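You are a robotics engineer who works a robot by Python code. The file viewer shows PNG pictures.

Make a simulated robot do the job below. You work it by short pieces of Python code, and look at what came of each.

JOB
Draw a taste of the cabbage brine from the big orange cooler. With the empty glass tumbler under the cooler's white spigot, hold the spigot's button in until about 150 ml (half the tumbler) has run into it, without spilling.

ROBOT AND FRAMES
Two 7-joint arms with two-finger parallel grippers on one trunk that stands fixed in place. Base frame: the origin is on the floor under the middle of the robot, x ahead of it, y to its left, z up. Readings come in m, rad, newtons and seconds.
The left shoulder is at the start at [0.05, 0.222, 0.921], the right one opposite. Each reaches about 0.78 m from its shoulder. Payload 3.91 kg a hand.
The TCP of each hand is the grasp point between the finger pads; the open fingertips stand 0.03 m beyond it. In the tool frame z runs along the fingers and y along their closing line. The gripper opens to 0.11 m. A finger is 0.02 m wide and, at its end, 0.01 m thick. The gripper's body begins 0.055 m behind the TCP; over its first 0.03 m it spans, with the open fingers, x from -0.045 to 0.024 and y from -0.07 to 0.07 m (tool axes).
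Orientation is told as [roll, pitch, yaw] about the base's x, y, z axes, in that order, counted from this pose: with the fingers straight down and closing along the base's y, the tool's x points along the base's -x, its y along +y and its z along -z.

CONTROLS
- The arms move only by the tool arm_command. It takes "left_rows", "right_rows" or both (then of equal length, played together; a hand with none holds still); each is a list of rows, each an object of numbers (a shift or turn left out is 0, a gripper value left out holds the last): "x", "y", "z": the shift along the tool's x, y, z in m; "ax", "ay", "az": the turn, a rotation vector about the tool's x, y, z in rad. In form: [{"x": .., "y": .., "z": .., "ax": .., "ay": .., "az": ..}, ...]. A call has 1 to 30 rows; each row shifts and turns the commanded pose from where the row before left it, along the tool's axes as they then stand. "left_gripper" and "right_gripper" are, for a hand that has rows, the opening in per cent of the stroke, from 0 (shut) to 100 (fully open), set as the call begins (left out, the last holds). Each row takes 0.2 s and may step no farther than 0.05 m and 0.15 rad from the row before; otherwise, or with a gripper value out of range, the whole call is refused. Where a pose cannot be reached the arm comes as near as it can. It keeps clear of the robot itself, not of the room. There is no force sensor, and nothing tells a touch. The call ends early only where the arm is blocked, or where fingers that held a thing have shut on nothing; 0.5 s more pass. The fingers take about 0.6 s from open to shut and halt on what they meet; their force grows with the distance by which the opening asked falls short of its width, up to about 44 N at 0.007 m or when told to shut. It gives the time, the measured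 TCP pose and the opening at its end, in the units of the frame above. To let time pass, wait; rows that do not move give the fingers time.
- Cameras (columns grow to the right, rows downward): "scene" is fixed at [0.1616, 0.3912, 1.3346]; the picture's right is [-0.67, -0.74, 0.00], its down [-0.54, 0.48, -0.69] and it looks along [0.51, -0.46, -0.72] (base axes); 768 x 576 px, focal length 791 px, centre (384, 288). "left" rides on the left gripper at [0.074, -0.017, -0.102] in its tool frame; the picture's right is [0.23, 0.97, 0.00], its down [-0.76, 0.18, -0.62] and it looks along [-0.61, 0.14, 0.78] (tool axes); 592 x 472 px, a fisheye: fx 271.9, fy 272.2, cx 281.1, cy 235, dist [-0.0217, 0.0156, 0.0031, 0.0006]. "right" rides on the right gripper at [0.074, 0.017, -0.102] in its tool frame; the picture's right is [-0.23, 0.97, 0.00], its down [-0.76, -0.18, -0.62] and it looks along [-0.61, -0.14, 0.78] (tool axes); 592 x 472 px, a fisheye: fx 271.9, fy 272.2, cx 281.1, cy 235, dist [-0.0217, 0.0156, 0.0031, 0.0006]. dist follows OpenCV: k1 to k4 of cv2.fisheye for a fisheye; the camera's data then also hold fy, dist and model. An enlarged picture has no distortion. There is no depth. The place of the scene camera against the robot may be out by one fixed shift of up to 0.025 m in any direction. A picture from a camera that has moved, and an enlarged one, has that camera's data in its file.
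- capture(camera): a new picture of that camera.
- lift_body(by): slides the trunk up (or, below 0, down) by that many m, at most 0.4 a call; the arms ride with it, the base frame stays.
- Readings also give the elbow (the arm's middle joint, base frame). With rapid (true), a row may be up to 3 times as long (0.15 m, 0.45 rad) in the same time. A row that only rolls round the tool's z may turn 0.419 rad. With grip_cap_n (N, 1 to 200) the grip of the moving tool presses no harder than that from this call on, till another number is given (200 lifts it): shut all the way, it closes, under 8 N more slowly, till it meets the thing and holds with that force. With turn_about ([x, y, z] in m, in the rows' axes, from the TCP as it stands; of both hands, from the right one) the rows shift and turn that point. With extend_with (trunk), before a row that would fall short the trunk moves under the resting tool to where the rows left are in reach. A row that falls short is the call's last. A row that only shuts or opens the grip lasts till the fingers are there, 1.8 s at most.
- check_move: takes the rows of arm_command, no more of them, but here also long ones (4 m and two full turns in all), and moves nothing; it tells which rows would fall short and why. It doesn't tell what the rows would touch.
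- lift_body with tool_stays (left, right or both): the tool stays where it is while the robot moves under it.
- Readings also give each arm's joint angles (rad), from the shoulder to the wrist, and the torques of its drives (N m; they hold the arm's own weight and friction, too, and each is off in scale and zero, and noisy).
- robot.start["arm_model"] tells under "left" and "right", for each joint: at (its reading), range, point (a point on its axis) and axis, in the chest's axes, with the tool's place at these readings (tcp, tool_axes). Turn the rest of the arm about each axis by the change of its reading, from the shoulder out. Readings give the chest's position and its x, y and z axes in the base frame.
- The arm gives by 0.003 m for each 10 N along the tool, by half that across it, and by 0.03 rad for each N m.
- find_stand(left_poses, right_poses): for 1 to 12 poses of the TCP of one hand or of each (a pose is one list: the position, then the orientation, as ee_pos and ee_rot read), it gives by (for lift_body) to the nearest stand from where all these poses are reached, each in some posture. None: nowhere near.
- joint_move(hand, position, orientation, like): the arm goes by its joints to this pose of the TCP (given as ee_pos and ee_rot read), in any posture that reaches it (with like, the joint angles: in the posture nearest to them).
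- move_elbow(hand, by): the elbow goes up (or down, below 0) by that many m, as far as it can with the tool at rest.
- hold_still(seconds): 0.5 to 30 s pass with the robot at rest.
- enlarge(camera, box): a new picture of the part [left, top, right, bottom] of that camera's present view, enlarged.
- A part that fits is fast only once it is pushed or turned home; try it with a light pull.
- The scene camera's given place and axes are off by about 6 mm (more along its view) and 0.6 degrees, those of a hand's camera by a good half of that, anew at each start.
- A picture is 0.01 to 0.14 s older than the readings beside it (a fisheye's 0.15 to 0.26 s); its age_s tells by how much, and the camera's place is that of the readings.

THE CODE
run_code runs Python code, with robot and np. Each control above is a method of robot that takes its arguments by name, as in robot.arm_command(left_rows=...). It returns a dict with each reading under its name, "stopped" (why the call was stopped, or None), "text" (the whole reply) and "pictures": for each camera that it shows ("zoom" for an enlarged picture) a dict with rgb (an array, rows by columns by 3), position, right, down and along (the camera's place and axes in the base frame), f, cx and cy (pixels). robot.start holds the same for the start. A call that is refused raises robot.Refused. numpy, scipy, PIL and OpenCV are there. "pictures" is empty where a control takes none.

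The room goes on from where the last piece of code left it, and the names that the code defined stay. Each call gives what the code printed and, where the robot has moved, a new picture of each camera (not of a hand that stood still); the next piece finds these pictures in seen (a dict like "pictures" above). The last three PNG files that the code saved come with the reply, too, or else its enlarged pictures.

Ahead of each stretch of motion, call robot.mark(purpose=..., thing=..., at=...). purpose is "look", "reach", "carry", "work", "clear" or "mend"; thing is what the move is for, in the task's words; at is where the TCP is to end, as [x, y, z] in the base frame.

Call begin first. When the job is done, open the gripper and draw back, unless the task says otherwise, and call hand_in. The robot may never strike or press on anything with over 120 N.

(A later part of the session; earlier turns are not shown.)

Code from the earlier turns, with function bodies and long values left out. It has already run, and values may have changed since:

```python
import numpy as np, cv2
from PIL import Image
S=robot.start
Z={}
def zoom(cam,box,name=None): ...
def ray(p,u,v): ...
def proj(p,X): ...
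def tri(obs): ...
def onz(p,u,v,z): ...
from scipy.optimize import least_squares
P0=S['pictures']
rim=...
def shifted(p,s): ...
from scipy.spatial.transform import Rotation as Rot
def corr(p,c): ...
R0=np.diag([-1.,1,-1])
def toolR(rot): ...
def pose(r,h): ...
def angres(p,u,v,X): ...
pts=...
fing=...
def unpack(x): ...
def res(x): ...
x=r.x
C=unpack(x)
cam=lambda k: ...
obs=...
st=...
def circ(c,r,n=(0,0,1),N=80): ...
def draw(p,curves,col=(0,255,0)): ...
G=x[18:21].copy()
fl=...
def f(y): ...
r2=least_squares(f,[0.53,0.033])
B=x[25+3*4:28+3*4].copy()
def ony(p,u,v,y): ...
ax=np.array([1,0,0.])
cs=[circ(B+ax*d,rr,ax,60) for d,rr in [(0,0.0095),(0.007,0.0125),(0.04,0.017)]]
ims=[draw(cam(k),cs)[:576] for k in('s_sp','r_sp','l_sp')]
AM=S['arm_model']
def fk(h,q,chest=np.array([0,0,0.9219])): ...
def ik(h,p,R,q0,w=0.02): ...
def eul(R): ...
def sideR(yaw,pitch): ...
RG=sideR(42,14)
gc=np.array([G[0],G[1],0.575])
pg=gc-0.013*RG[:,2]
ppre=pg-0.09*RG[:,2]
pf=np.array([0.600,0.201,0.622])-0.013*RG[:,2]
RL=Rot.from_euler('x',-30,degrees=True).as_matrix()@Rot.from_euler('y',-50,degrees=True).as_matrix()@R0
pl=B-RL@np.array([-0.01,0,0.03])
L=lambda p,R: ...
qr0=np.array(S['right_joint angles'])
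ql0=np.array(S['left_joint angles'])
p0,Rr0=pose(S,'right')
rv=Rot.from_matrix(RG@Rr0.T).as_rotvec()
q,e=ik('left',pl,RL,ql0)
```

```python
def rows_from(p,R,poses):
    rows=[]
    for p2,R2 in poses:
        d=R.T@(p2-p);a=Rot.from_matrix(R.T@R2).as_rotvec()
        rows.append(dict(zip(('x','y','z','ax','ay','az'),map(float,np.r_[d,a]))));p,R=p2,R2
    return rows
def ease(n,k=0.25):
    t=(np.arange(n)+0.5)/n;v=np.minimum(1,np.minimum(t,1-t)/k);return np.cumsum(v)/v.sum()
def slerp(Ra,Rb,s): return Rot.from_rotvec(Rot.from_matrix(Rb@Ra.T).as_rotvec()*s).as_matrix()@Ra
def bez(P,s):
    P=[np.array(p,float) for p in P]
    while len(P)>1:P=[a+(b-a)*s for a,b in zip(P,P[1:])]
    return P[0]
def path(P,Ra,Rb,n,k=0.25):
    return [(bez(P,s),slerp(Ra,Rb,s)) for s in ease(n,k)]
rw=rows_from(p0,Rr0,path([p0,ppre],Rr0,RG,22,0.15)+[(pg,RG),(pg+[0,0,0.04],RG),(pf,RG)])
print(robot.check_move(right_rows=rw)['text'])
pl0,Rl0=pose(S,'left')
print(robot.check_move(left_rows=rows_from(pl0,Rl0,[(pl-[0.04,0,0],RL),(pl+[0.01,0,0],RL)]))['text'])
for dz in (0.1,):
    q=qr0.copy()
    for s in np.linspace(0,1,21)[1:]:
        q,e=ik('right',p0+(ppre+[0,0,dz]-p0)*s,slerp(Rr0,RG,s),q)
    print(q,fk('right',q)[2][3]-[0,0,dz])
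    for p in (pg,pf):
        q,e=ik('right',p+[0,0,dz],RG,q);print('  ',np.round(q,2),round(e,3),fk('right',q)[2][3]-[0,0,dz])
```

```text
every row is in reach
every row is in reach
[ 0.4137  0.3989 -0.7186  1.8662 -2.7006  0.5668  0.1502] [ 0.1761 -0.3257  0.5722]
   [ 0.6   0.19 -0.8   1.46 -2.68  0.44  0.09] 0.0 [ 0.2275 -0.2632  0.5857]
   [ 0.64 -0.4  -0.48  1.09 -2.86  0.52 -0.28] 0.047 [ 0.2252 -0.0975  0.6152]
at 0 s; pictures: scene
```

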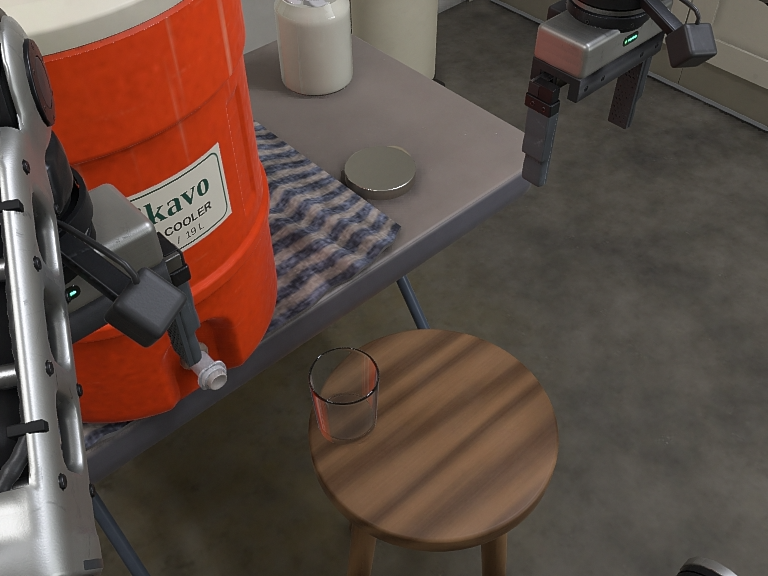

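```python
fl3=lambda p:[float(v) for v in p]
def show(r):
    print('stopped:',r['stopped'],'t',r['time_s'])
    for h in('left','right'):
        print(h,r[h+'_ee_pos'],r[h+'_ee_rot'],r[h+'_grip_width'],'q',r[h+'_joint angles'],'tq',r[h+'_joint torques'],'el',r[h+'_elbow'])
    print('chest',r['chest position'])
robot.mark(purpose='reach',thing='glass tumbler',at=fl3(pg))
r=robot.lift_body(by=-0.1);show(r)
pr,Rr=pose(r,'right');pL,Rl=pose(r,'left')
pso=np.array([0.49,0.235,0.755])
n=22
rr=rows_from(pr,Rr,path([pr,ppre-0.07*RG[:,2]+[0,0,0.03],ppre],Rr,RG,n,0.18))
lr=rows_from(pL,Rl,path([pL,pso],Rl,RL,n,0.25))
ck=robot.check_move(right_rows=rr,left_rows=lr)['text'];print(ck)
if 'every row is in reach' in ck:
    r=robot.arm_command(right_rows=rr,left_rows=lr,right_gripper=100,left_gripper=0);show(r)
    print(ppre,pso)
```

```text
stopped: None t 1.8
left [0.477, 0.3278, 0.8572] [-0.001, -0.001, 0.0] 0.11 q [2.051, 0.843, -1.562, 1.278, 1.785, -2.012, 0.485] tq [11.49, -2.0, 4.9, -0.33, -0.07, 0.08, -0.06] el [0.2398, 0.4294, 0.9203]
right [0.4631, -0.1192, 0.8239] [0.0, 0.0, 0.0] 0.1102 q [1.796, 0.457, -1.248, 1.44, -1.408, 2.011, -2.089] tq [12.56, 0.57, 5.47, 0.09, -0.12, -0.13, 0.02] el [0.3161, -0.3326, 0.8886]
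chest [-0.0003, 0.0001, 0.8215]
every row is in reach
stopped: None t 6.7
left [0.4913, 0.2351, 0.7529] [-0.729, -0.722, 0.537] 0.0 q [1.693, 1.306, -1.564, 2.178, 1.114, -0.815, 1.333] tq [7.59, 0.05, 6.17, -0.61, -0.28, 0.76, -0.12] el [0.1464, 0.5051, 0.8329]
right [0.5104, -0.0092, 0.5998] [-0.001, 1.325, -2.41] 0.1102 q [0.459, 0.454, -0.785, 1.871, -2.744, 0.541, 0.262] tq [8.93, -0.28, 4.63, 5.42, -0.2, -0.91, -0.03] el [0.183, -0.3416, 0.5832]
chest [-0.0003, 0.0001, 0.8214]
[ 0.5119 -0.0066  0.5999] [0.49  0.235 0.755]
at 7 s; pictures: scene, right, left
```

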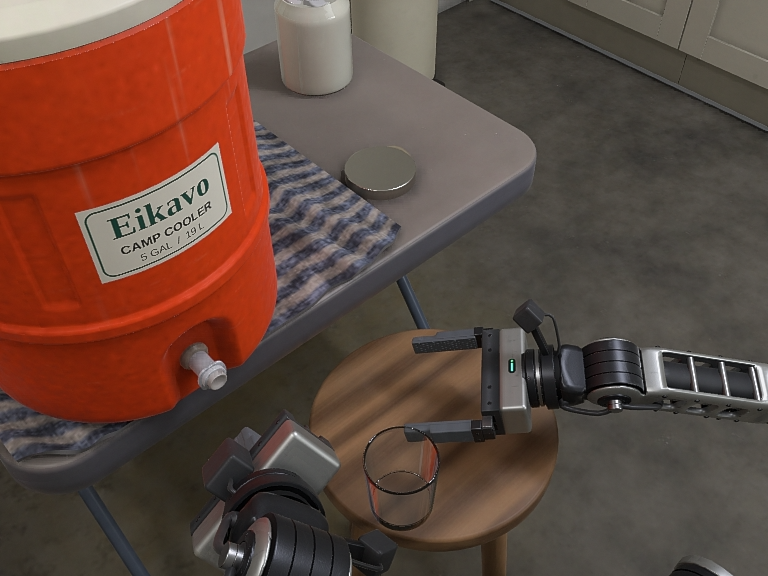

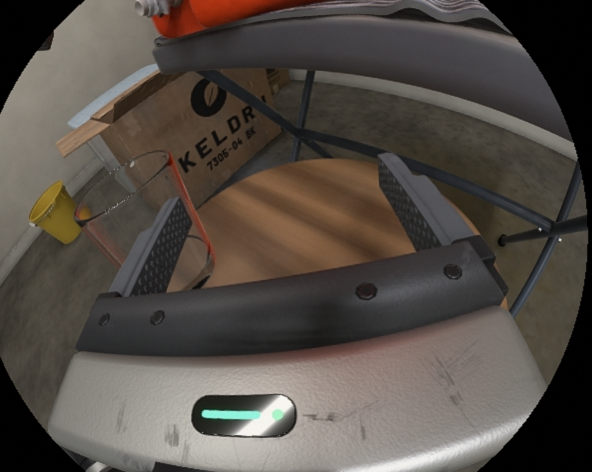

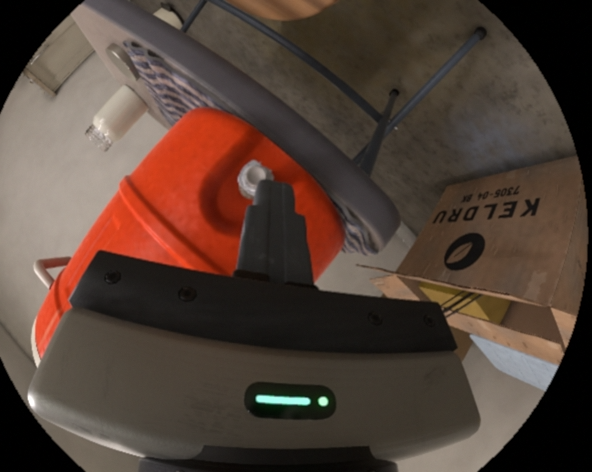

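```python
S1=r
for k in seen: Z[k[0]+'_1']=seen[k]
zoom('scene',[330,415,490,535],'s_gl1')
zoom('right',[65,135,225,295],'r_gl1')
zoom('left',[225,145,305,225],'l_sp1')
print(onz(cam('s_1'),402,461,0.6098))
```

```text
[0.4632 0.088  0.6098]
at 7 s; pictures: 028_zoom.png, 029_zoom.png, 030_zoom.png
```

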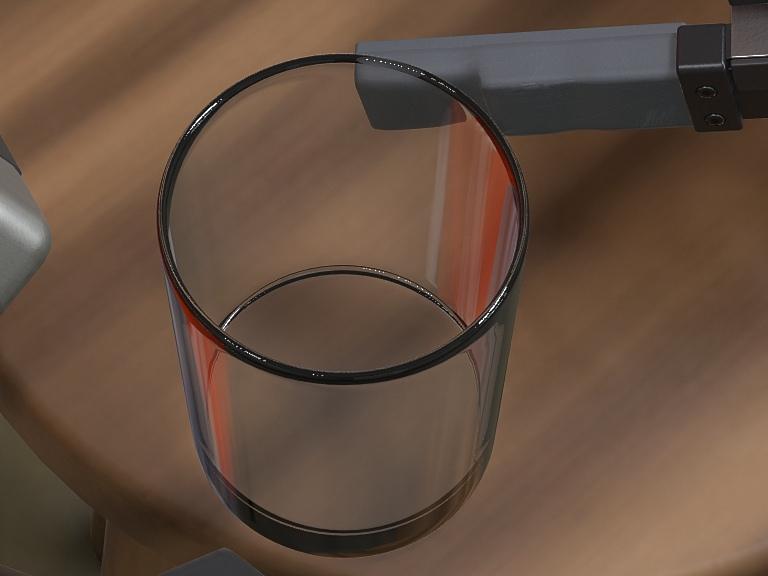

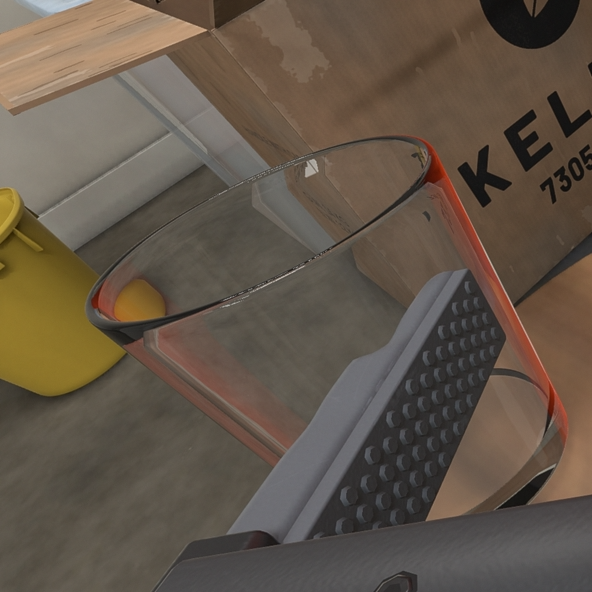

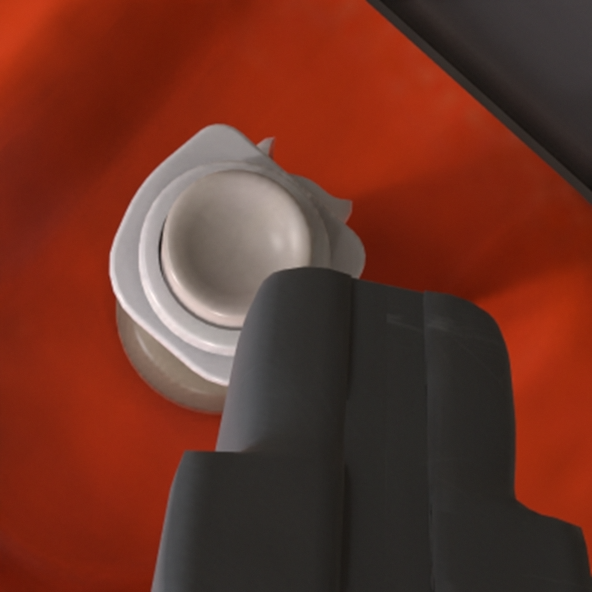

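```python
zoom('right',[125,0,215,60],'r_sp1')
zoom('scene',[150,310,270,400],'s_sp1')
zoom('scene',[395,315,495,390],'s_f3')
```

```text
at 7 s; pictures: 031_zoom.png, 032_zoom.png, 033_zoom.png
```

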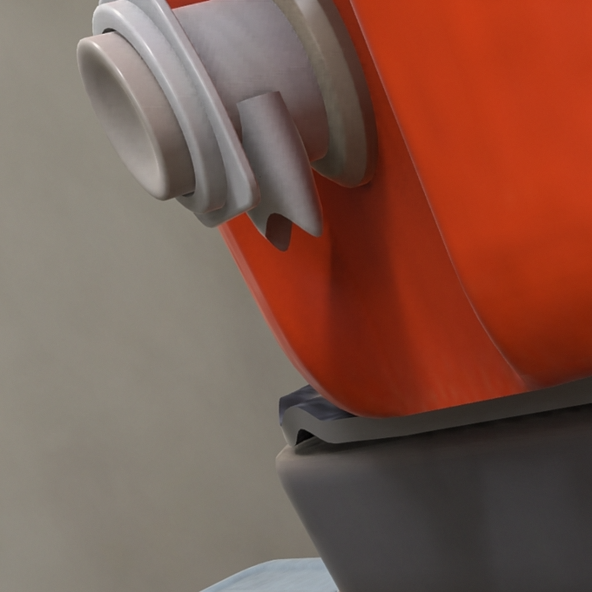

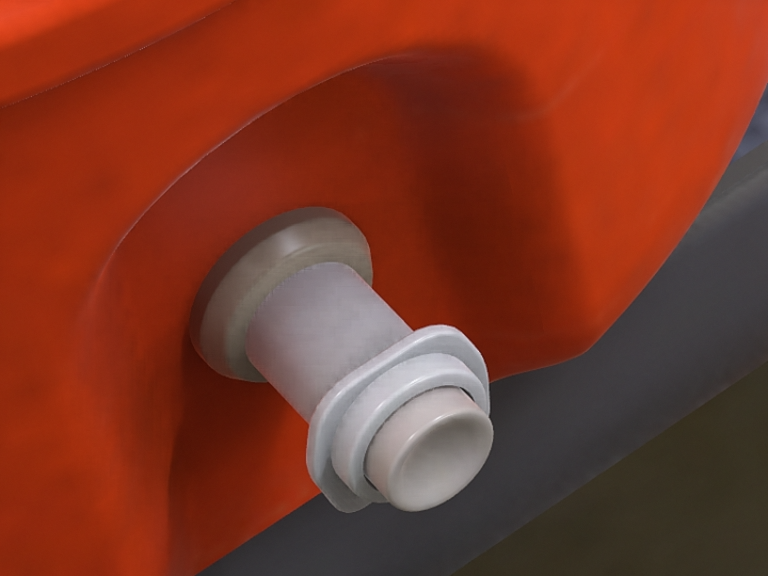

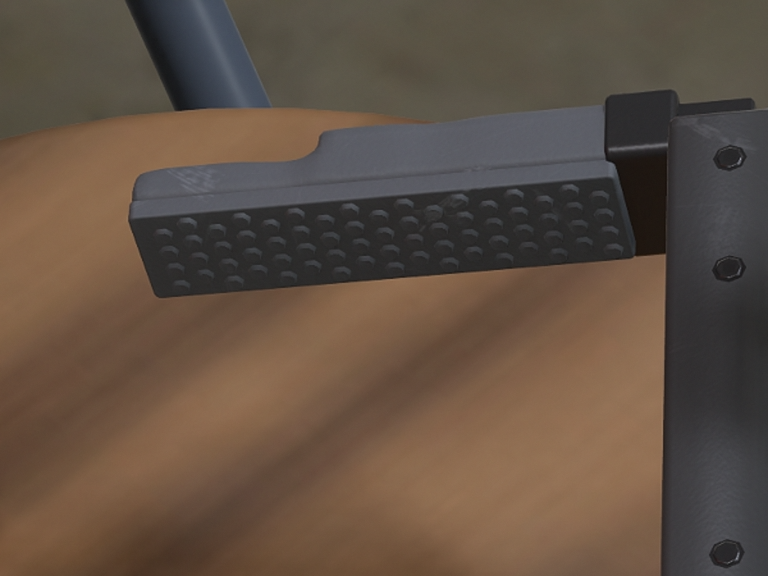

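```python
pts['btn']=[('s_sp',441,461),('r_sp',298,227),('l_sp1',239,243),('r_sp1',119,117)]
pts['nzR']=[('l_sp1',274,137),('r_sp1',319,236)]
pts['nzL']=[('l_sp1',352,201),('r_sp1',285,251)]
pts['recR']=[('s_sp',587,352),('r_sp0',65,324)]
names=list(pts)
fing=[f if len(f)==6 else f+(S,) for f in fing]
fing+= [('s_f3',129,219,'right',(1,1),S1),('s_f3',158,298,'right',(-1,1),S1),('s_gl1',356,42,'right',(1,-1),S1),('r_gl1',468,268,'right',(1,-1),S1),('r_gl1',506,335,'right',(-1,-1),S1)]
rim1={'s_gl1':[(345,58),(420,73),(495,138),(524,215),(490,313),(430,359),(350,378),(318,375),(245,350),(185,288),(163,210),(205,115),(270,71)],
'r_gl1':[(425,146),(385,138),(280,167),(180,219),(115,268),(94,310),(130,326),(230,301),(300,266),(370,224),(420,180)]}
def rimres(p,u,v,g):
    # distance of the ray from the circle
    o,d=ray(p,u,v);X=onz(p,u,v,g[2]);e=X[:2]-g[:2];rr=np.hypot(*e);t=np.array([-e[1],e[0],0])/rr
    n=np.cross(d,t);n/=np.linalg.norm(n);return (rr-g[3])*abs(n[:2]@e/rr)
def res(x):
    C=unpack(x);out=[]
    cam=lambda k:corr(Z[k],C[k[0]])
    g=x[18:22];fd=x[22:25];g1=np.r_[x[-2:],g[2:]]
    for rm,gg in((rim,g),(rim1,g1)):
        for k,pp in rm.items():
            p=cam(k)
            for u,v in pp: out.append([rimres(p,u,v,gg)/0.0008])
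    for i,n in enumerate(names):
        for k,u,v in pts[n]:
            o,d=ray(cam(k),u,v);out.append(np.cross(d,x[25+3*i:28+3*i]-o)/0.0008)
    for k,u,v,h,(a,b),SS in fing:
        t,R=pose(SS,h);X=t+R@np.array([a*(0.01+fd[0]),b*(0.055+fd[1]),0.03+fd[2]])
        o,d=ray(cam(k),u,v);out.append(np.cross(d,X-o)/(0.001 if k[0]=='s' else 0.0007))
    out+= [x[0:3]/0.014,x[3:6]/0.008,x[6:9]/0.003,x[9:12]/0.005,x[12:15]/0.003,x[15:18]/0.005,fd/0.0008]
    return np.concatenate(out)
x0=np.r_[x[:25],np.concatenate([tri([(cam(k),u,v) for k,u,v in pts[n]])[0] for n in names]),0.463,0.088]
rs=least_squares(res,x0);x=rs.x
sd=np.sqrt(np.diag(np.linalg.inv(rs.jac.T@rs.jac)))
C=unpack(x);print(C,rs.cost,len(rs.fun));print('glass',x[18:22],sd[18:22],'new',x[-2:],'fd',x[22:25])
for i,n in enumerate(names):print(n,x[25+3*i:28+3*i],sd[25+3*i:28+3*i])
print(np.round(rs.fun,1))
for SS,k,h in((S,'r_0','right'),(S1,'r_1','right'),(S1,'r_gl1','right'),(S,'l_0','left'),(S1,'l_1','left')):
    t,R=pose(SS,h);print(k,R.T@(Z[k]['position']-t))
```

```text
{'s': array([ 0.0015,  0.0084,  0.0126, -0.0076,  0.0089,  0.0134]), 'r': array([ 0.0026, -0.    ,  0.0058, -0.0035, -0.0029,  0.0028]), 'l': array([ 0.0032,  0.0008, -0.0016,  0.0028,  0.0041,  0.0011])} 980.377678341346 186
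glass [0.5856 0.0605 0.6109 0.0385] [0.0006 0.0005 0.0006 0.0001] new [0.4617 0.0873] fd [-0.0002  0.0005  0.0001]
tow [ 0.6752 -0.1119  0.6675] [0.0013 0.0009 0.0015]
lab1 [0.6327 0.1349 0.9396] [0.0013 0.0009 0.001 ]
lab2 [0.6328 0.1346 0.8648] [0.0012 0.0009 0.0011]
labo [0.624  0.1605 0.9127] [0.0013 0.0009 0.0011]
btn [0.5966 0.2018 0.7169] [0.0009 0.0007 0.0008]
lid [ 0.7615 -0.1577  0.6813] [0.0048 0.0049 0.0049]
tow2 [0.6868 0.3788 0.6658] [0.0018 0.0017 0.0019]
nzR [0.6215 0.1953 0.6973] [0.0012 0.001  0.0008]
nzL [0.6201 0.2091 0.6972] [0.0012 0.001  0.0009]
recR [0.6282 0.1589 0.6761] [0.0012 0.0009 0.0014]
[ -0.7  -0.8  -1.2  -0.5   0.2   1.2   1.3   1.    1.2   0.   -0.8   0.6
   0.4   0.2   0.1  -0.2  -0.5  -0.9  -0.4   0.4   0.4  -0.3   0.   -0.1
  -0.   -0.9   0.4   1.2   0.1  -0.6  -0.1  -0.1  -0.3   1.4   0.8  -1.8
  -2.2  -2.4  -1.9  -1.   -0.9  -0.    0.5   2.    2.1   2.   18.1  13.9
   6.9   5.1   4.9   1.5  -7.8 -21.1 -23.   -6.2  11.8  -0.2  -0.8   0.4
  -0.7  -0.5  -0.6   0.4   0.4  -0.1  -0.2  -0.6   0.1   0.7  -0.6   0.3
  -0.1  -0.4   0.1   0.6  -0.6   0.1  -0.1  -0.4   0.1   0.8  -0.7   0.2
   0.5  -1.2   0.7   1.7  -0.6   0.5  -0.5   0.3  -2.2  -0.1  -0.2   1.9
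   0.1   0.1  -0.1  -0.3  -0.7   0.6   0.1   0.1   0.1   0.6  -0.2   0.2
   0.   -0.    0.1   1.   -0.6   1.3   0.   -0.1   0.1   1.   -0.5   1.3
  -0.3  -1.5   0.3  -0.1   0.7   0.5   0.3  -0.4   0.7   0.3  -0.3   0.6
  -0.4  -0.2  -0.    0.3  -0.6   0.4   0.4  -0.1   0.2   0.5  -0.1   0.4
  -0.6   0.1  -0.2  -0.7   0.1  -0.4   1.4  -0.3   0.9   1.6  -0.2   1.
   1.    0.1   0.4   0.4   1.7   2.5  -0.3   2.3   2.6   0.1   0.6   0.9
  -0.9   1.1   1.7   0.9  -0.    1.9  -0.7  -0.6   0.6   1.1   0.3  -0.5
   0.6   0.8   0.2  -0.3   0.6   0.1]
r_0 [ 0.0734  0.0167 -0.1025]
r_1 [ 0.0734  0.0186 -0.1019]
r_gl1 [ 0.0734  0.0186 -0.1019]
l_0 [ 0.0754 -0.0174 -0.1017]
l_1 [ 0.0739 -0.0167 -0.1027]
at 7 s; pictures: none, as the robot has not moved
```

```python
def glassmodel(c,ztop=0.6105):
    return [circ([c[0],c[1],ztop],0.0386),circ([c[0],c[1],ztop-0.0811],0.033),circ([c[0],c[1],ztop-0.090],0.035)]
G1=x[-2:]
a=robot.capture(camera='right');Z['r_2']=a['pictures']['right'];print(a.get('time_s'))
Z['s_2']=robot.capture(camera='scene')['pictures']['scene']
zoom('scene',[330,415,490,535],'s_gl2');zoom('right',[65,135,225,295],'r_gl2')
cs=glassmodel(G1)
Image.fromarray(np.vstack([np.hstack([draw(cam('s_gl1'),cs),draw(cam('r_gl1'),cs)[:576]]),np.hstack([draw(cam('s_gl2'),cs),draw(cam('r_gl2'),cs)[:576]])])).save('a.png')
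Image.fromarray(np.hstack([draw(cam('r_1'),cs),draw(cam('r_2'),cs)])).save('b.png')
```

```text
None
at 7 s; pictures: a.png, b.png
```

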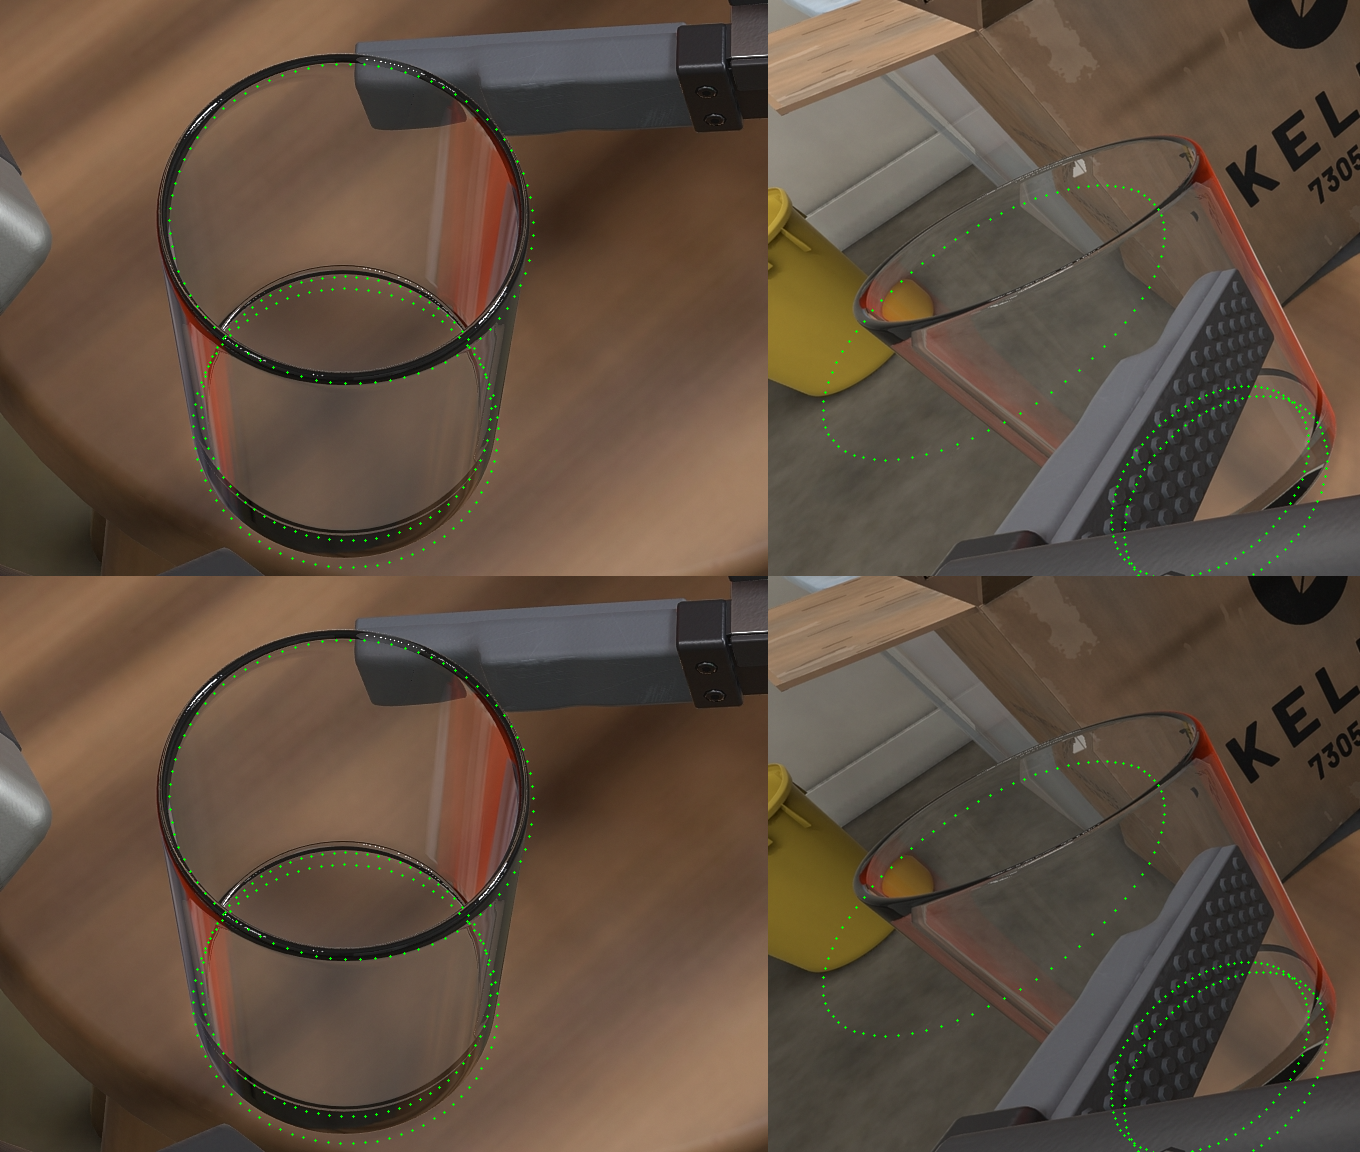

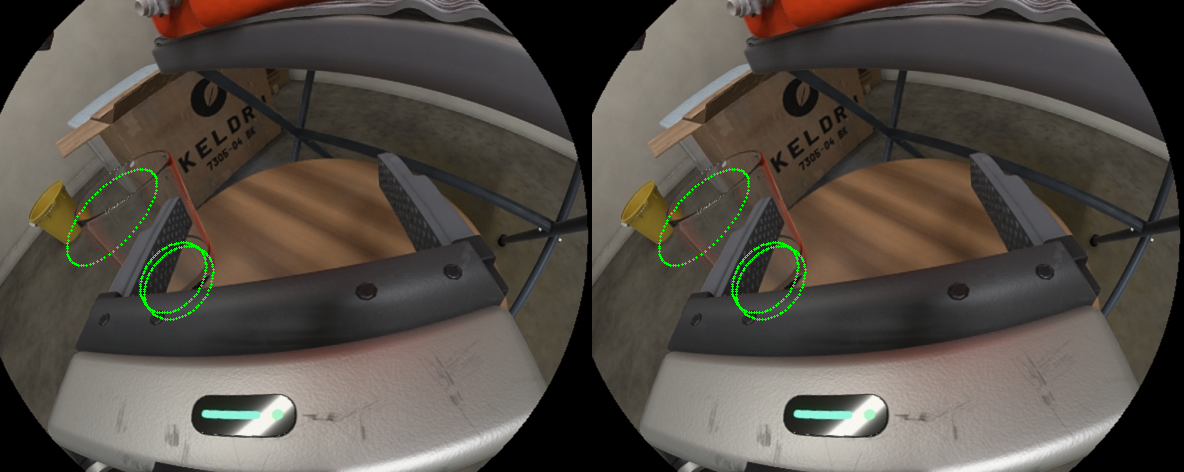

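```python
rim1_full=rim1
rim1={}
rs=least_squares(res,x);xx=rs.x;C=unpack(xx);print(C,rs.cost);print(xx[18:22])
for i,n in enumerate(names):print(n,xx[25+3*i:28+3*i])
PT={n:xx[25+3*i:28+3*i].copy() for i,n in enumerate(names)}
flo1={'s_gl1':[(235,312),(285,282),(345,272),(400,281),(450,310),(250,500),(300,525),(345,531),(400,521),(450,490)],'r_gl1':[(500,372),(530,380),(551,405),(545,445)]}
def gm(y,N=720):
    n=np.array([y[3],y[4],1.]);n/=np.linalg.norm(n);c=y[:3]
    return [circ(c,0.0386,n,N),circ(c-0.0811*n,0.033,n,N),circ(c-0.090*n,0.035,n,N)]
def gres(y,keys):
    m=gm(y,2000);out=[]
    for k in keys:
        p=cam(k)
        for cv,pp in((m[0],rim1_full[k]),(m[1],flo1[k])):
            uv=proj(p,cv).astype(np.float64)
            for q in pp:
                i=np.argmin(((uv[:-1]-q)**2).sum(1));t=uv[i+1]-uv[i];t/=np.linalg.norm(t);e=q-uv[i];out.append(t[0]*e[1]-t[1]*e[0])
    return np.array(out)
ims=[]
for keys in(['s_gl1'],['r_gl1'],['s_gl1','r_gl1']):
    rr_=least_squares(gres,[0.463,0.088,0.62,0,0.05],args=(keys,),x_scale=[.01,.01,.01,.1,.1]);print(keys,rr_.x,np.round(rr_.fun,1))
cs=gm(rr_.x,80)
Image.fromarray(np.hstack([draw(cam('s_gl1'),cs),draw(cam('r_gl1'),cs)[:576]])).save('a.png')
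print([ (k,Z[k]['age_s']) for k in('s_gl1','r_gl1','s_gl2','r_gl2')])
```

```text
{'s': array([ 0.0032,  0.0069,  0.011 , -0.0096,  0.0054,  0.0134]), 'r': array([ 0.0007,  0.0012,  0.0039, -0.0032,  0.0023, -0.0008]), 'l': array([ 0.0029,  0.0005, -0.0008,  0.0037,  0.0072, -0.0008])} 14.079760658321593
[0.586  0.0618 0.6095 0.0386]
tow [ 0.6763 -0.1108  0.6665]
lab1 [0.632  0.136  0.9409]
lab2 [0.6322 0.1359 0.8659]
labo [0.6232 0.1617 0.914 ]
btn [0.5958 0.203  0.717 ]
lid [ 0.7641 -0.1581  0.6783]
tow2 [0.6835 0.3791 0.6686]
nzR [0.6201 0.1955 0.697 ]
nzL [0.6187 0.2091 0.6969]
recR [0.6277 0.1607 0.6766]
['s_gl1'] [0.4652 0.0876 0.6077 0.0053 0.009 ] [ 1.1  1.2 -3.5 -0.3  0.8  1.   1.3  0.1 -0.2 -2.3  0.5  0.5  1.5  1.3
 -1.5 -2.6 -0.6  2.2  0.2 -0.4 -0.9 -0.6  0.4]
['r_gl1'] [0.4787 0.0977 0.6153 0.1372 0.1428] [-1.4  1.6  2.2  0.8  0.3 -3.2  1.2  1.7 -1.5 -1.2 -0.8 -0.9 -3.3 -0.6
  2.3]
['s_gl1', 'r_gl1'] [0.4655 0.0932 0.6149 0.0345 0.0803] [ -5.4   0.3   6.4  18.   19.1  12.6   2.6  -2.9 -13.  -22.5 -19.7 -14.
  -9.    0.7  -8.2 -15.4 -17.  -14.4   8.7   7.8   6.9   5.8   3.8  46.2
  27.2   6.4   4.9   5.2  -9.5 -46.9 -47.4 -33.9  -9.5  28.4   5.4  10.1
  14.1   7.6]
[('s_gl1', 0.107), ('r_gl1', 0.239), ('s_gl2', 0.107), ('r_gl2', 0.239)]
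at 7 s; pictures: a.png
```

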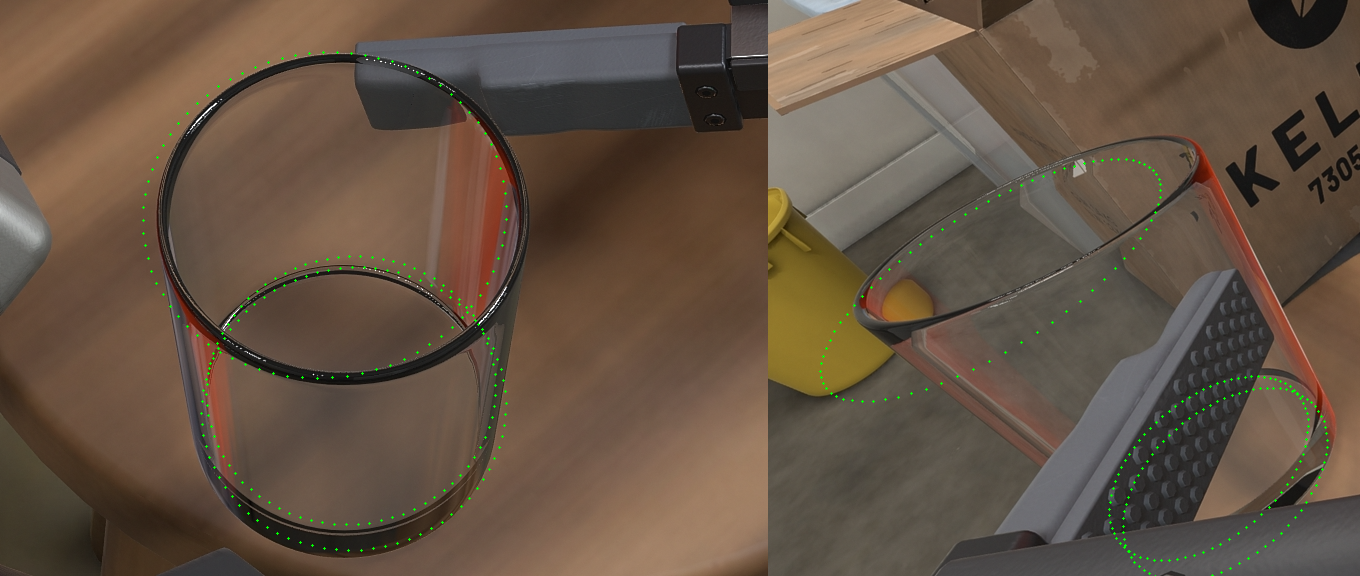

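```python
r=robot.hold_still(seconds=1.0);show(r);S2=r
zoom('scene',[330,415,490,535],'s_gl2');zoom('right',[65,135,225,295],'r_gl2')
cs=gm(np.array([0.4645,0.0885,0.6095,0,0]),80)
Image.fromarray(np.hstack([draw(cam('s_gl2'),cs),draw(cam('r_gl2'),cs)[:576]])).save('a.png')
```

```text
stopped: None t 7.7
left [0.4914, 0.2354, 0.7531] [-0.729, -0.722, 0.537] 0.0 q [1.693, 1.306, -1.564, 2.178, 1.114, -0.815, 1.332] tq [8.37, -0.77, 6.48, -0.36, -0.37, 0.64, -0.12] el [0.1463, 0.506, 0.8346]
right [0.5103, -0.0089, 0.6002] [0.007, 1.325, -2.401] 0.1101 q [0.459, 0.454, -0.785, 1.871, -2.745, 0.541, 0.262] tq [9.66, 0.53, 4.55, 5.14, -0.11, -1.07, -0.03] el [0.183, -0.3416, 0.5832]
chest [-0.0003, 0.0001, 0.8214]
at 8 s; pictures: scene, a.png
```

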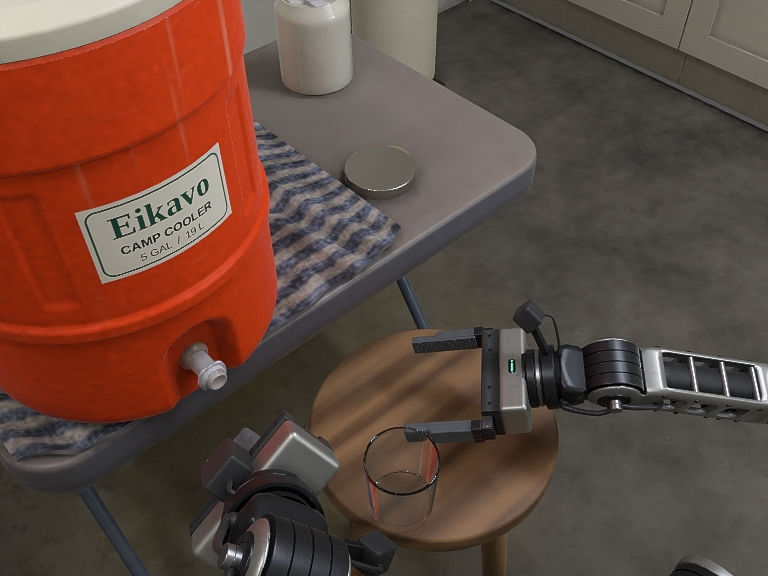

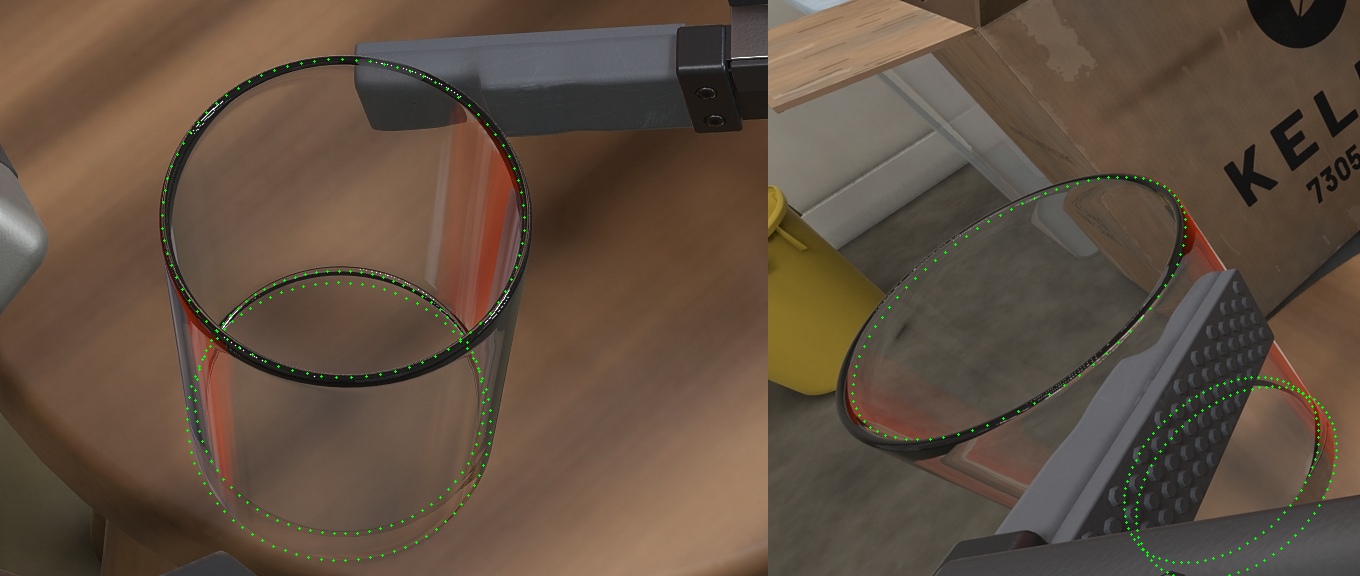

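```python
from scipy.interpolate import CubicSpline
def spline(P,n,k=0.25):
    P=np.array(P,float);t=np.r_[0,np.cumsum(np.linalg.norm(np.diff(P,axis=0),axis=1))]
    cs=CubicSpline(t/t[-1],P,bc_type='natural');return cs(ease(n,k))
G1=np.array([0.463,0.087])
U=np.array([np.cos(np.radians(42)),np.sin(np.radians(42)),0]);V=np.array([-U[1],U[0],0]);UP=np.array([0,0,1.])
pr,Rr=pose(r,'right')
pg=np.r_[G1,0.575]-0.013*RG[:,2];ppre=pg-0.068*RG[:,2]
print('pre in u,v',(ppre-pr)@U,(ppre-pr)@V,ppre)
P=[pr,pr-0.075*U-0.02*V,ppre-0.035*U-0.01*V+0.005*UP,ppre]
ps=path(P,Rr,RG,10,0.3)
def clear(p,R,c):
    d=[]
    for b in(-0.066,-0.055,0.055,0.066):
        for a in(-0.01,0.01):
            for zz in np.linspace(0.0,0.03,7):
                d.append(np.hypot(*((p+R@np.array([a,b,zz]))[:2]-c))-0.0395)
    return min(d)
print([round(clear(bez(P,s),RG,G1),4) for s in np.linspace(0,1,21)])
rr=rows_from(pr,Rr,ps)
ck=robot.check_move(right_rows=rr)['text'];print(ck)
cl=[clear(bez(P,s),RG,G1) for s in np.linspace(0,1,21)]
if 'every row is in reach' in ck and min(cl[1:])>cl[0] and min(cl[4:])>0.008:
    robot.mark(purpose='mend',thing='glass tumbler',at=fl3(ppre))
    r=robot.arm_command(right_rows=rr);show(r)
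    zoom('right',[170,70,400,300],'r_gl3')
    cs=gm(np.r_[G1,0.6095,0,0],80)
    Image.fromarray(draw(cam('r_gl3'),cs)).save('a.png')
```

```text
pre in u,v -0.049575078923621944 0.10291746644405607 [0.4046 0.0344 0.5946]
[np.float64(-0.0025), np.float64(0.0003), np.float64(0.0036), np.float64(0.0068), np.float64(0.0098), np.float64(0.0124), np.float64(0.0147), np.float64(0.0169), np.float64(0.0192), np.float64(0.0216), np.float64(0.0241), np.float64(0.0258), np.float64(0.0274), np.float64(0.0291), np.float64(0.0309), np.float64(0.0326), np.float64(0.034), np.float64(0.0349), np.float64(0.0352), np.float64(0.0346), np.float64(0.0329)]
right hand would fall short: row 7, 8, 9 (row 7: the arm would meet the robot's body; short by 0.02 m and 0.0 rad; another posture of the arm reaches the last pose; with extend_with the robot looks for a place from which the rows are in reach)
at 8 s; pictures: scene
```

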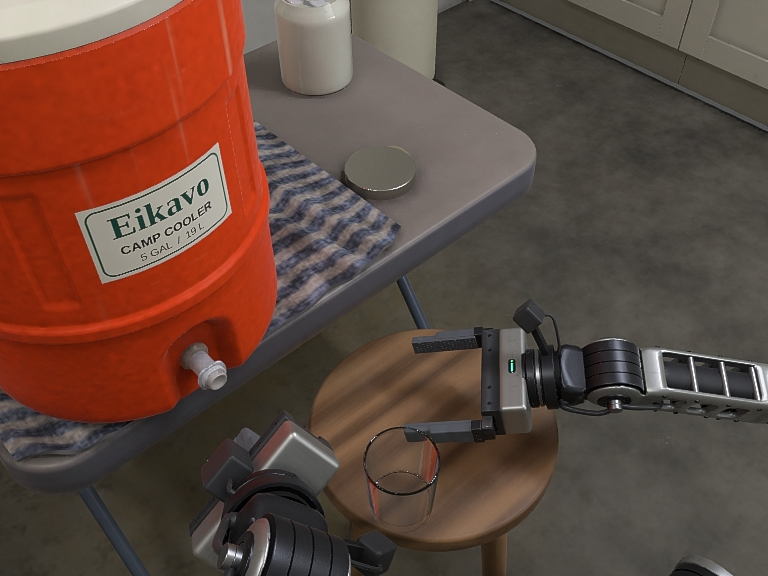

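```python
def UV(yaw):
    u=np.array([np.cos(np.radians(yaw)),np.sin(np.radians(yaw)),0]);return u,np.array([-u[1],u[0],0])
for yaw in(55,65,75):
    R2=sideR(yaw,14);u,v=UV(yaw)
    pg=np.r_[G1,0.575]-0.013*R2[:,2];ppre=pg-0.068*R2[:,2]
    P=[pr,pr-0.06*U-0.025*V,ppre-0.025*u-0.01*v+0.004*UP,ppre]
    ps=path(P,Rr,R2,9,0.3)
    cl=[clear(bez(P,s),slerp(Rr,R2,s),G1) for s in np.linspace(0,1,21)]
    gf=np.array([0.600,0.202,0.622])
    Pc=[np.r_[G1,0.575],np.r_[G1,0.63],gf-[0.07,0.02,0],gf]
    carry=[(bez(Pc,s)-0.013*slerp(R2,RG,s)[:,2],slerp(R2,RG,s)) for s in ease(12)]
    allp=ps+path([ppre,pg],R2,R2,4)+carry
    print(yaw,ppre,np.round(cl,3));print(robot.check_move(right_rows=rows_from(pr,Rr,allp))['text'])
```

```text
55 [0.4179 0.0226 0.5946] [-0.003  0.001  0.004  0.007  0.009  0.011  0.013  0.015  0.017  0.019
  0.021  0.022  0.023  0.025  0.027  0.028  0.03   0.031  0.033  0.033
  0.033]
right hand would fall short: row 20, 21, 22, 23, 24, 25 (row 20: the arm would meet the robot's body; short by 0.025 m and 0.017 rad; another posture of the arm reaches the last pose; with extend_with the robot looks for a place from which the rows are in reach)
65 [0.4298 0.0158 0.5946] [-0.003  0.     0.004  0.008  0.011  0.014  0.016  0.018  0.02   0.022
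  0.024  0.026  0.027  0.027  0.028  0.029  0.03   0.031  0.032  0.033
  0.033]
right hand would fall short: row 22, 23, 24, 25 (row 22: the arm would meet the robot's body; short by 0.011 m and 0.017 rad; another posture of the arm reaches the last pose; with extend_with the robot looks for a place from which the rows are in reach)
75 [0.4427 0.0111 0.5946] [-0.003  0.     0.004  0.008  0.012  0.016  0.019  0.021  0.024  0.026
  0.027  0.029  0.029  0.029  0.03   0.03   0.031  0.031  0.032  0.032
  0.033]
right hand would fall short: row 24 (row 24: the arm would meet the robot's body; short by 0.013 m and 0.035 rad; another posture of the arm reaches the last pose; with extend_with the robot looks for a place from which the rows are in reach)
at 8 s; pictures: scene
```

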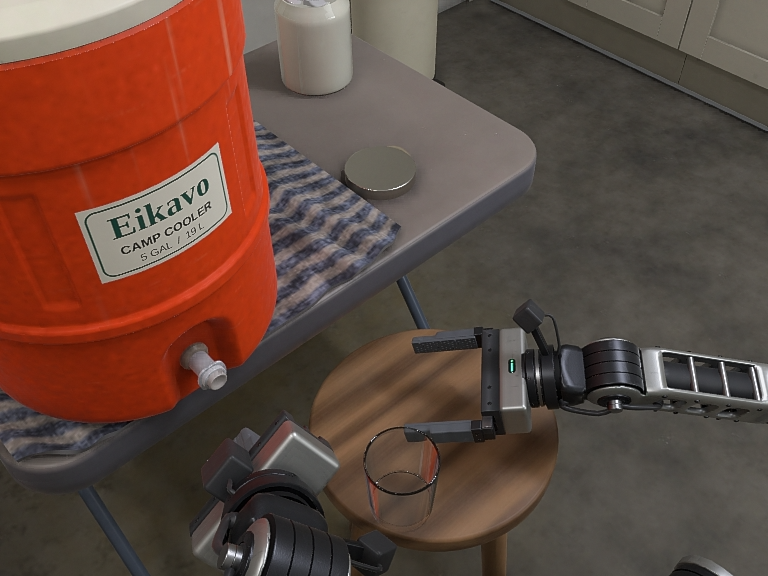

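```python
DZ=np.array([0,0,0.1005])
def sim(q,poses,pr_=True,step=1):
    for i,(p,R) in enumerate(poses):
        q,e=ik('right',p+DZ,R,q)
        if pr_ and (i%step==0 or i==len(poses)-1): print(i,np.round(q,2),round(e,3),np.round(fk('right',q)[2][3]-DZ,3))
    return q
def ik_el(p,R,q0,ez):
    lo,hi=np.array(AM['right']['range']).T;q=q0.copy()
    e0=fk('right',q)[2][3][2]-DZ[2]
    for z in np.linspace(e0,ez,8):
        def f(qq):
            a,b,P=fk('right',qq);return np.r_[(a-p-DZ)*10,Rot.from_matrix(b.T@R).as_rotvec()*2,(P[3][2]-DZ[2]-z)*10,0.01*(qq-q)]
        q=least_squares(f,np.clip(q,lo+1e-3,hi-1e-3),bounds=(lo,hi)).x
    return q
q0=np.array(r['right_joint angles'])
for yaw in(60,75):
    R2=sideR(yaw,14);u,v=UV(yaw)
    pg=np.r_[G1,0.575]-0.013*R2[:,2];ppre=pg-0.068*R2[:,2]
    P=[pr,pr-0.06*U-0.025*V,ppre-0.025*u-0.01*v+0.004*UP,ppre]
    ps=path(P,Rr,R2,9,0.3)
    Pc=[np.r_[G1,0.575],np.r_[G1,0.63],gf-[0.03,0.05,0],gf]
    carry=[(bez(Pc,s)-0.013*slerp(R2,RG,s)[:,2],slerp(R2,RG,s)) for s in ease(12)]
    print('yaw',yaw,robot.check_move(right_rows=rows_from(pr,Rr,ps+path([ppre,pg],R2,R2,4)+carry))['text'])
    q=sim(q0,ps,step=4);sim(q,path([ppre,pg],R2,R2,4)+carry,step=3)
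    for ez in(0.64,0.68):
        print('elbow',ez);q2=ik_el(ppre,R2,q,ez);print(np.round(q2,2));sim(q2,path([ppre,pg],R2,R2,4)+carry,step=3)
```

```text
yaw 60 right hand would fall short: row 23, 24 (row 23: the arm would meet the robot's body; short by 0.008 m and 0.017 rad; another posture of the arm reaches the last pose; with extend_with the robot looks for a place from which the rows are in reach)
0 [ 0.46  0.48 -0.79  1.89 -2.72  0.53  0.26] 0.0 [ 0.182 -0.347  0.585]
4 [ 0.45  0.69 -0.9   2.05 -2.55  0.42  0.19] 0.0 [ 0.166 -0.4    0.612]
8 [ 0.54  0.65 -1.03  2.02 -2.46  0.38  0.12] 0.0 [ 0.187 -0.389  0.615]
0 [ 0.56  0.61 -1.04  1.99 -2.47  0.39  0.12] 0.0 [ 0.192 -0.379  0.611]
3 [ 0.61  0.43 -1.08  1.8  -2.49  0.38  0.09] 0.0 [ 0.218 -0.331  0.6  ]
6 [ 0.59  0.37 -1.    1.83 -2.59  0.49  0.15] 0.0 [ 0.216 -0.315  0.592]
9 [ 0.65  0.17 -0.93  1.65 -2.72  0.58  0.21] 0.0 [ 0.238 -0.257  0.593]
12 [ 0.74 -0.1  -0.87  1.29 -2.86  0.53  0.22] 0.0 [ 0.257 -0.178  0.612]
15 [ 0.64 -0.4  -0.48  1.09 -2.86  0.52 -0.27] 0.049 [ 0.226 -0.097  0.615]
elbow 0.64
[ 0.68  0.7  -1.19  2.02 -2.67  0.32  0.42]
0 [ 0.69  0.66 -1.2   1.99 -2.67  0.32  0.41] 0.0 [ 0.212 -0.391  0.636]
3 [ 0.73  0.48 -1.23  1.8  -2.68  0.32  0.39] 0.0 [ 0.238 -0.343  0.623]
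6 [ 0.72  0.44 -1.16  1.83 -2.73  0.43  0.43] 0.0 [ 0.239 -0.332  0.618]
9 [ 0.77  0.24 -1.09  1.65 -2.81  0.52  0.47] 0.0 [ 0.261 -0.277  0.618]
12 [ 0.74 -0.09 -0.87  1.29 -2.86  0.53  0.23] 0.001 [ 0.258 -0.179  0.612]
15 [ 0.64 -0.4  -0.48  1.09 -2.86  0.52 -0.27] 0.049 [ 0.226 -0.097  0.615]
elbow 0.68
[ 0.89  0.75 -1.41  2.02 -2.86  0.26  0.75]
0 [ 0.79  0.69 -1.32  1.99 -2.86  0.29  0.67] 0.0 [ 0.225 -0.397  0.654]
3 [ 0.82  0.5  -1.34  1.8  -2.86  0.29  0.65] 0.0 [ 0.251 -0.348  0.64 ]
6 [ 0.81  0.47 -1.27  1.83 -2.86  0.4   0.65] 0.0 [ 0.253 -0.339  0.637]
9 [ 0.83  0.27 -1.17  1.65 -2.86  0.5   0.6 ] 0.0 [ 0.271 -0.284  0.631]
12 [ 0.74 -0.09 -0.87  1.29 -2.86  0.53  0.23] 0.001 [ 0.258 -0.179  0.612]
15 [ 0.64 -0.4  -0.48  1.09 -2.86  0.52 -0.27] 0.049 [ 0.226 -0.097  0.615]
yaw 75 right hand would fall short: row 24 (row 24: the arm would meet the robot's body; short by 0.007 m and 0.017 rad; another posture of the arm reaches the last pose; with extend_with the robot looks for a place from which the rows are in reach)
0 [ 0.47  0.49 -0.8   1.89 -2.71  0.52  0.25] 0.0 [ 0.184 -0.349  0.587]
4 [ 0.89  0.83 -1.35  1.92 -2.11  0.13  0.01] 0.001 [ 0.22  -0.428  0.689]
8 [ 0.73  0.68 -1.11  1.81 -1.31  0.42 -0.93] 0.0 [ 0.219 -0.396  0.647]
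0 [ 0.75  0.65 -1.13  1.78 -1.33  0.41 -0.92] 0.0 [ 0.225 -0.387  0.645]
3 [ 0.8   0.48 -1.2   1.64 -1.41  0.37 -0.86] 0.0 [ 0.251 -0.342  0.636]
6 [ 0.8   0.46 -1.17  1.71 -1.85  0.35 -0.4 ] 0.001 [ 0.253 -0.339  0.636]
9 [ 0.72  0.22 -0.96  1.6  -2.37  0.51 -0.06] 0.0 [ 0.252 -0.271  0.607]
12 [ 0.73 -0.1  -0.84  1.28 -2.74  0.52  0.08] 0.0 [ 0.257 -0.178  0.611]
15 [ 0.64 -0.4  -0.48  1.09 -2.86  0.52 -0.27] 0.049 [ 0.226 -0.097  0.615]
elbow 0.64
[ 0.7   0.67 -1.06  1.81 -1.35  0.46 -0.91]
0 [ 0.71  0.63 -1.08  1.78 -1.37  0.45 -0.9 ] 0.0 [ 0.22  -0.384  0.638]
3 [ 0.76  0.46 -1.15  1.64 -1.46  0.41 -0.85] 0.0 [ 0.245 -0.339  0.628]
6 [ 0.76  0.45 -1.12  1.71 -1.86  0.39 -0.43] 0.0 [ 0.247 -0.335  0.628]
9 [ 0.7   0.21 -0.94  1.6  -2.36  0.53 -0.09] 0.0 [ 0.249 -0.267  0.604]
12 [ 0.72 -0.11 -0.81  1.28 -2.73  0.52  0.05] 0.0 [ 0.254 -0.175  0.609]
15 [ 0.64 -0.4  -0.48  1.09 -2.86  0.52 -0.27] 0.049 [ 0.226 -0.097  0.615]
elbow 0.68
[ 0.91  0.73 -1.34  1.81 -1.05  0.29 -1.09]
0 [ 0.92  0.69 -1.36  1.78 -1.07  0.28 -1.07] 0.0 [ 0.245 -0.398  0.679]
3 [ 0.97  0.52 -1.43  1.64 -1.11  0.22 -1.03] 0.0 [ 0.273 -0.352  0.671]
6 [ 1.27  0.51 -1.77  1.71 -0.98 -0.09 -0.9 ] 0.0 [ 0.306 -0.349  0.737]
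9 [ 1.5   0.29 -1.99  1.6  -0.61 -0.36 -0.94] 0.0 [ 0.339 -0.291  0.793]
12 [ 1.54  0.01 -2.06  1.28 -0.33 -0.46 -0.97] 0.0 [ 0.347 -0.207  0.802]
15 [ 1.53 -0.14 -2.09  1.1  -0.18 -0.49 -1.01] 0.0 [ 0.341 -0.163  0.799]
at 8 s; pictures: scene
```

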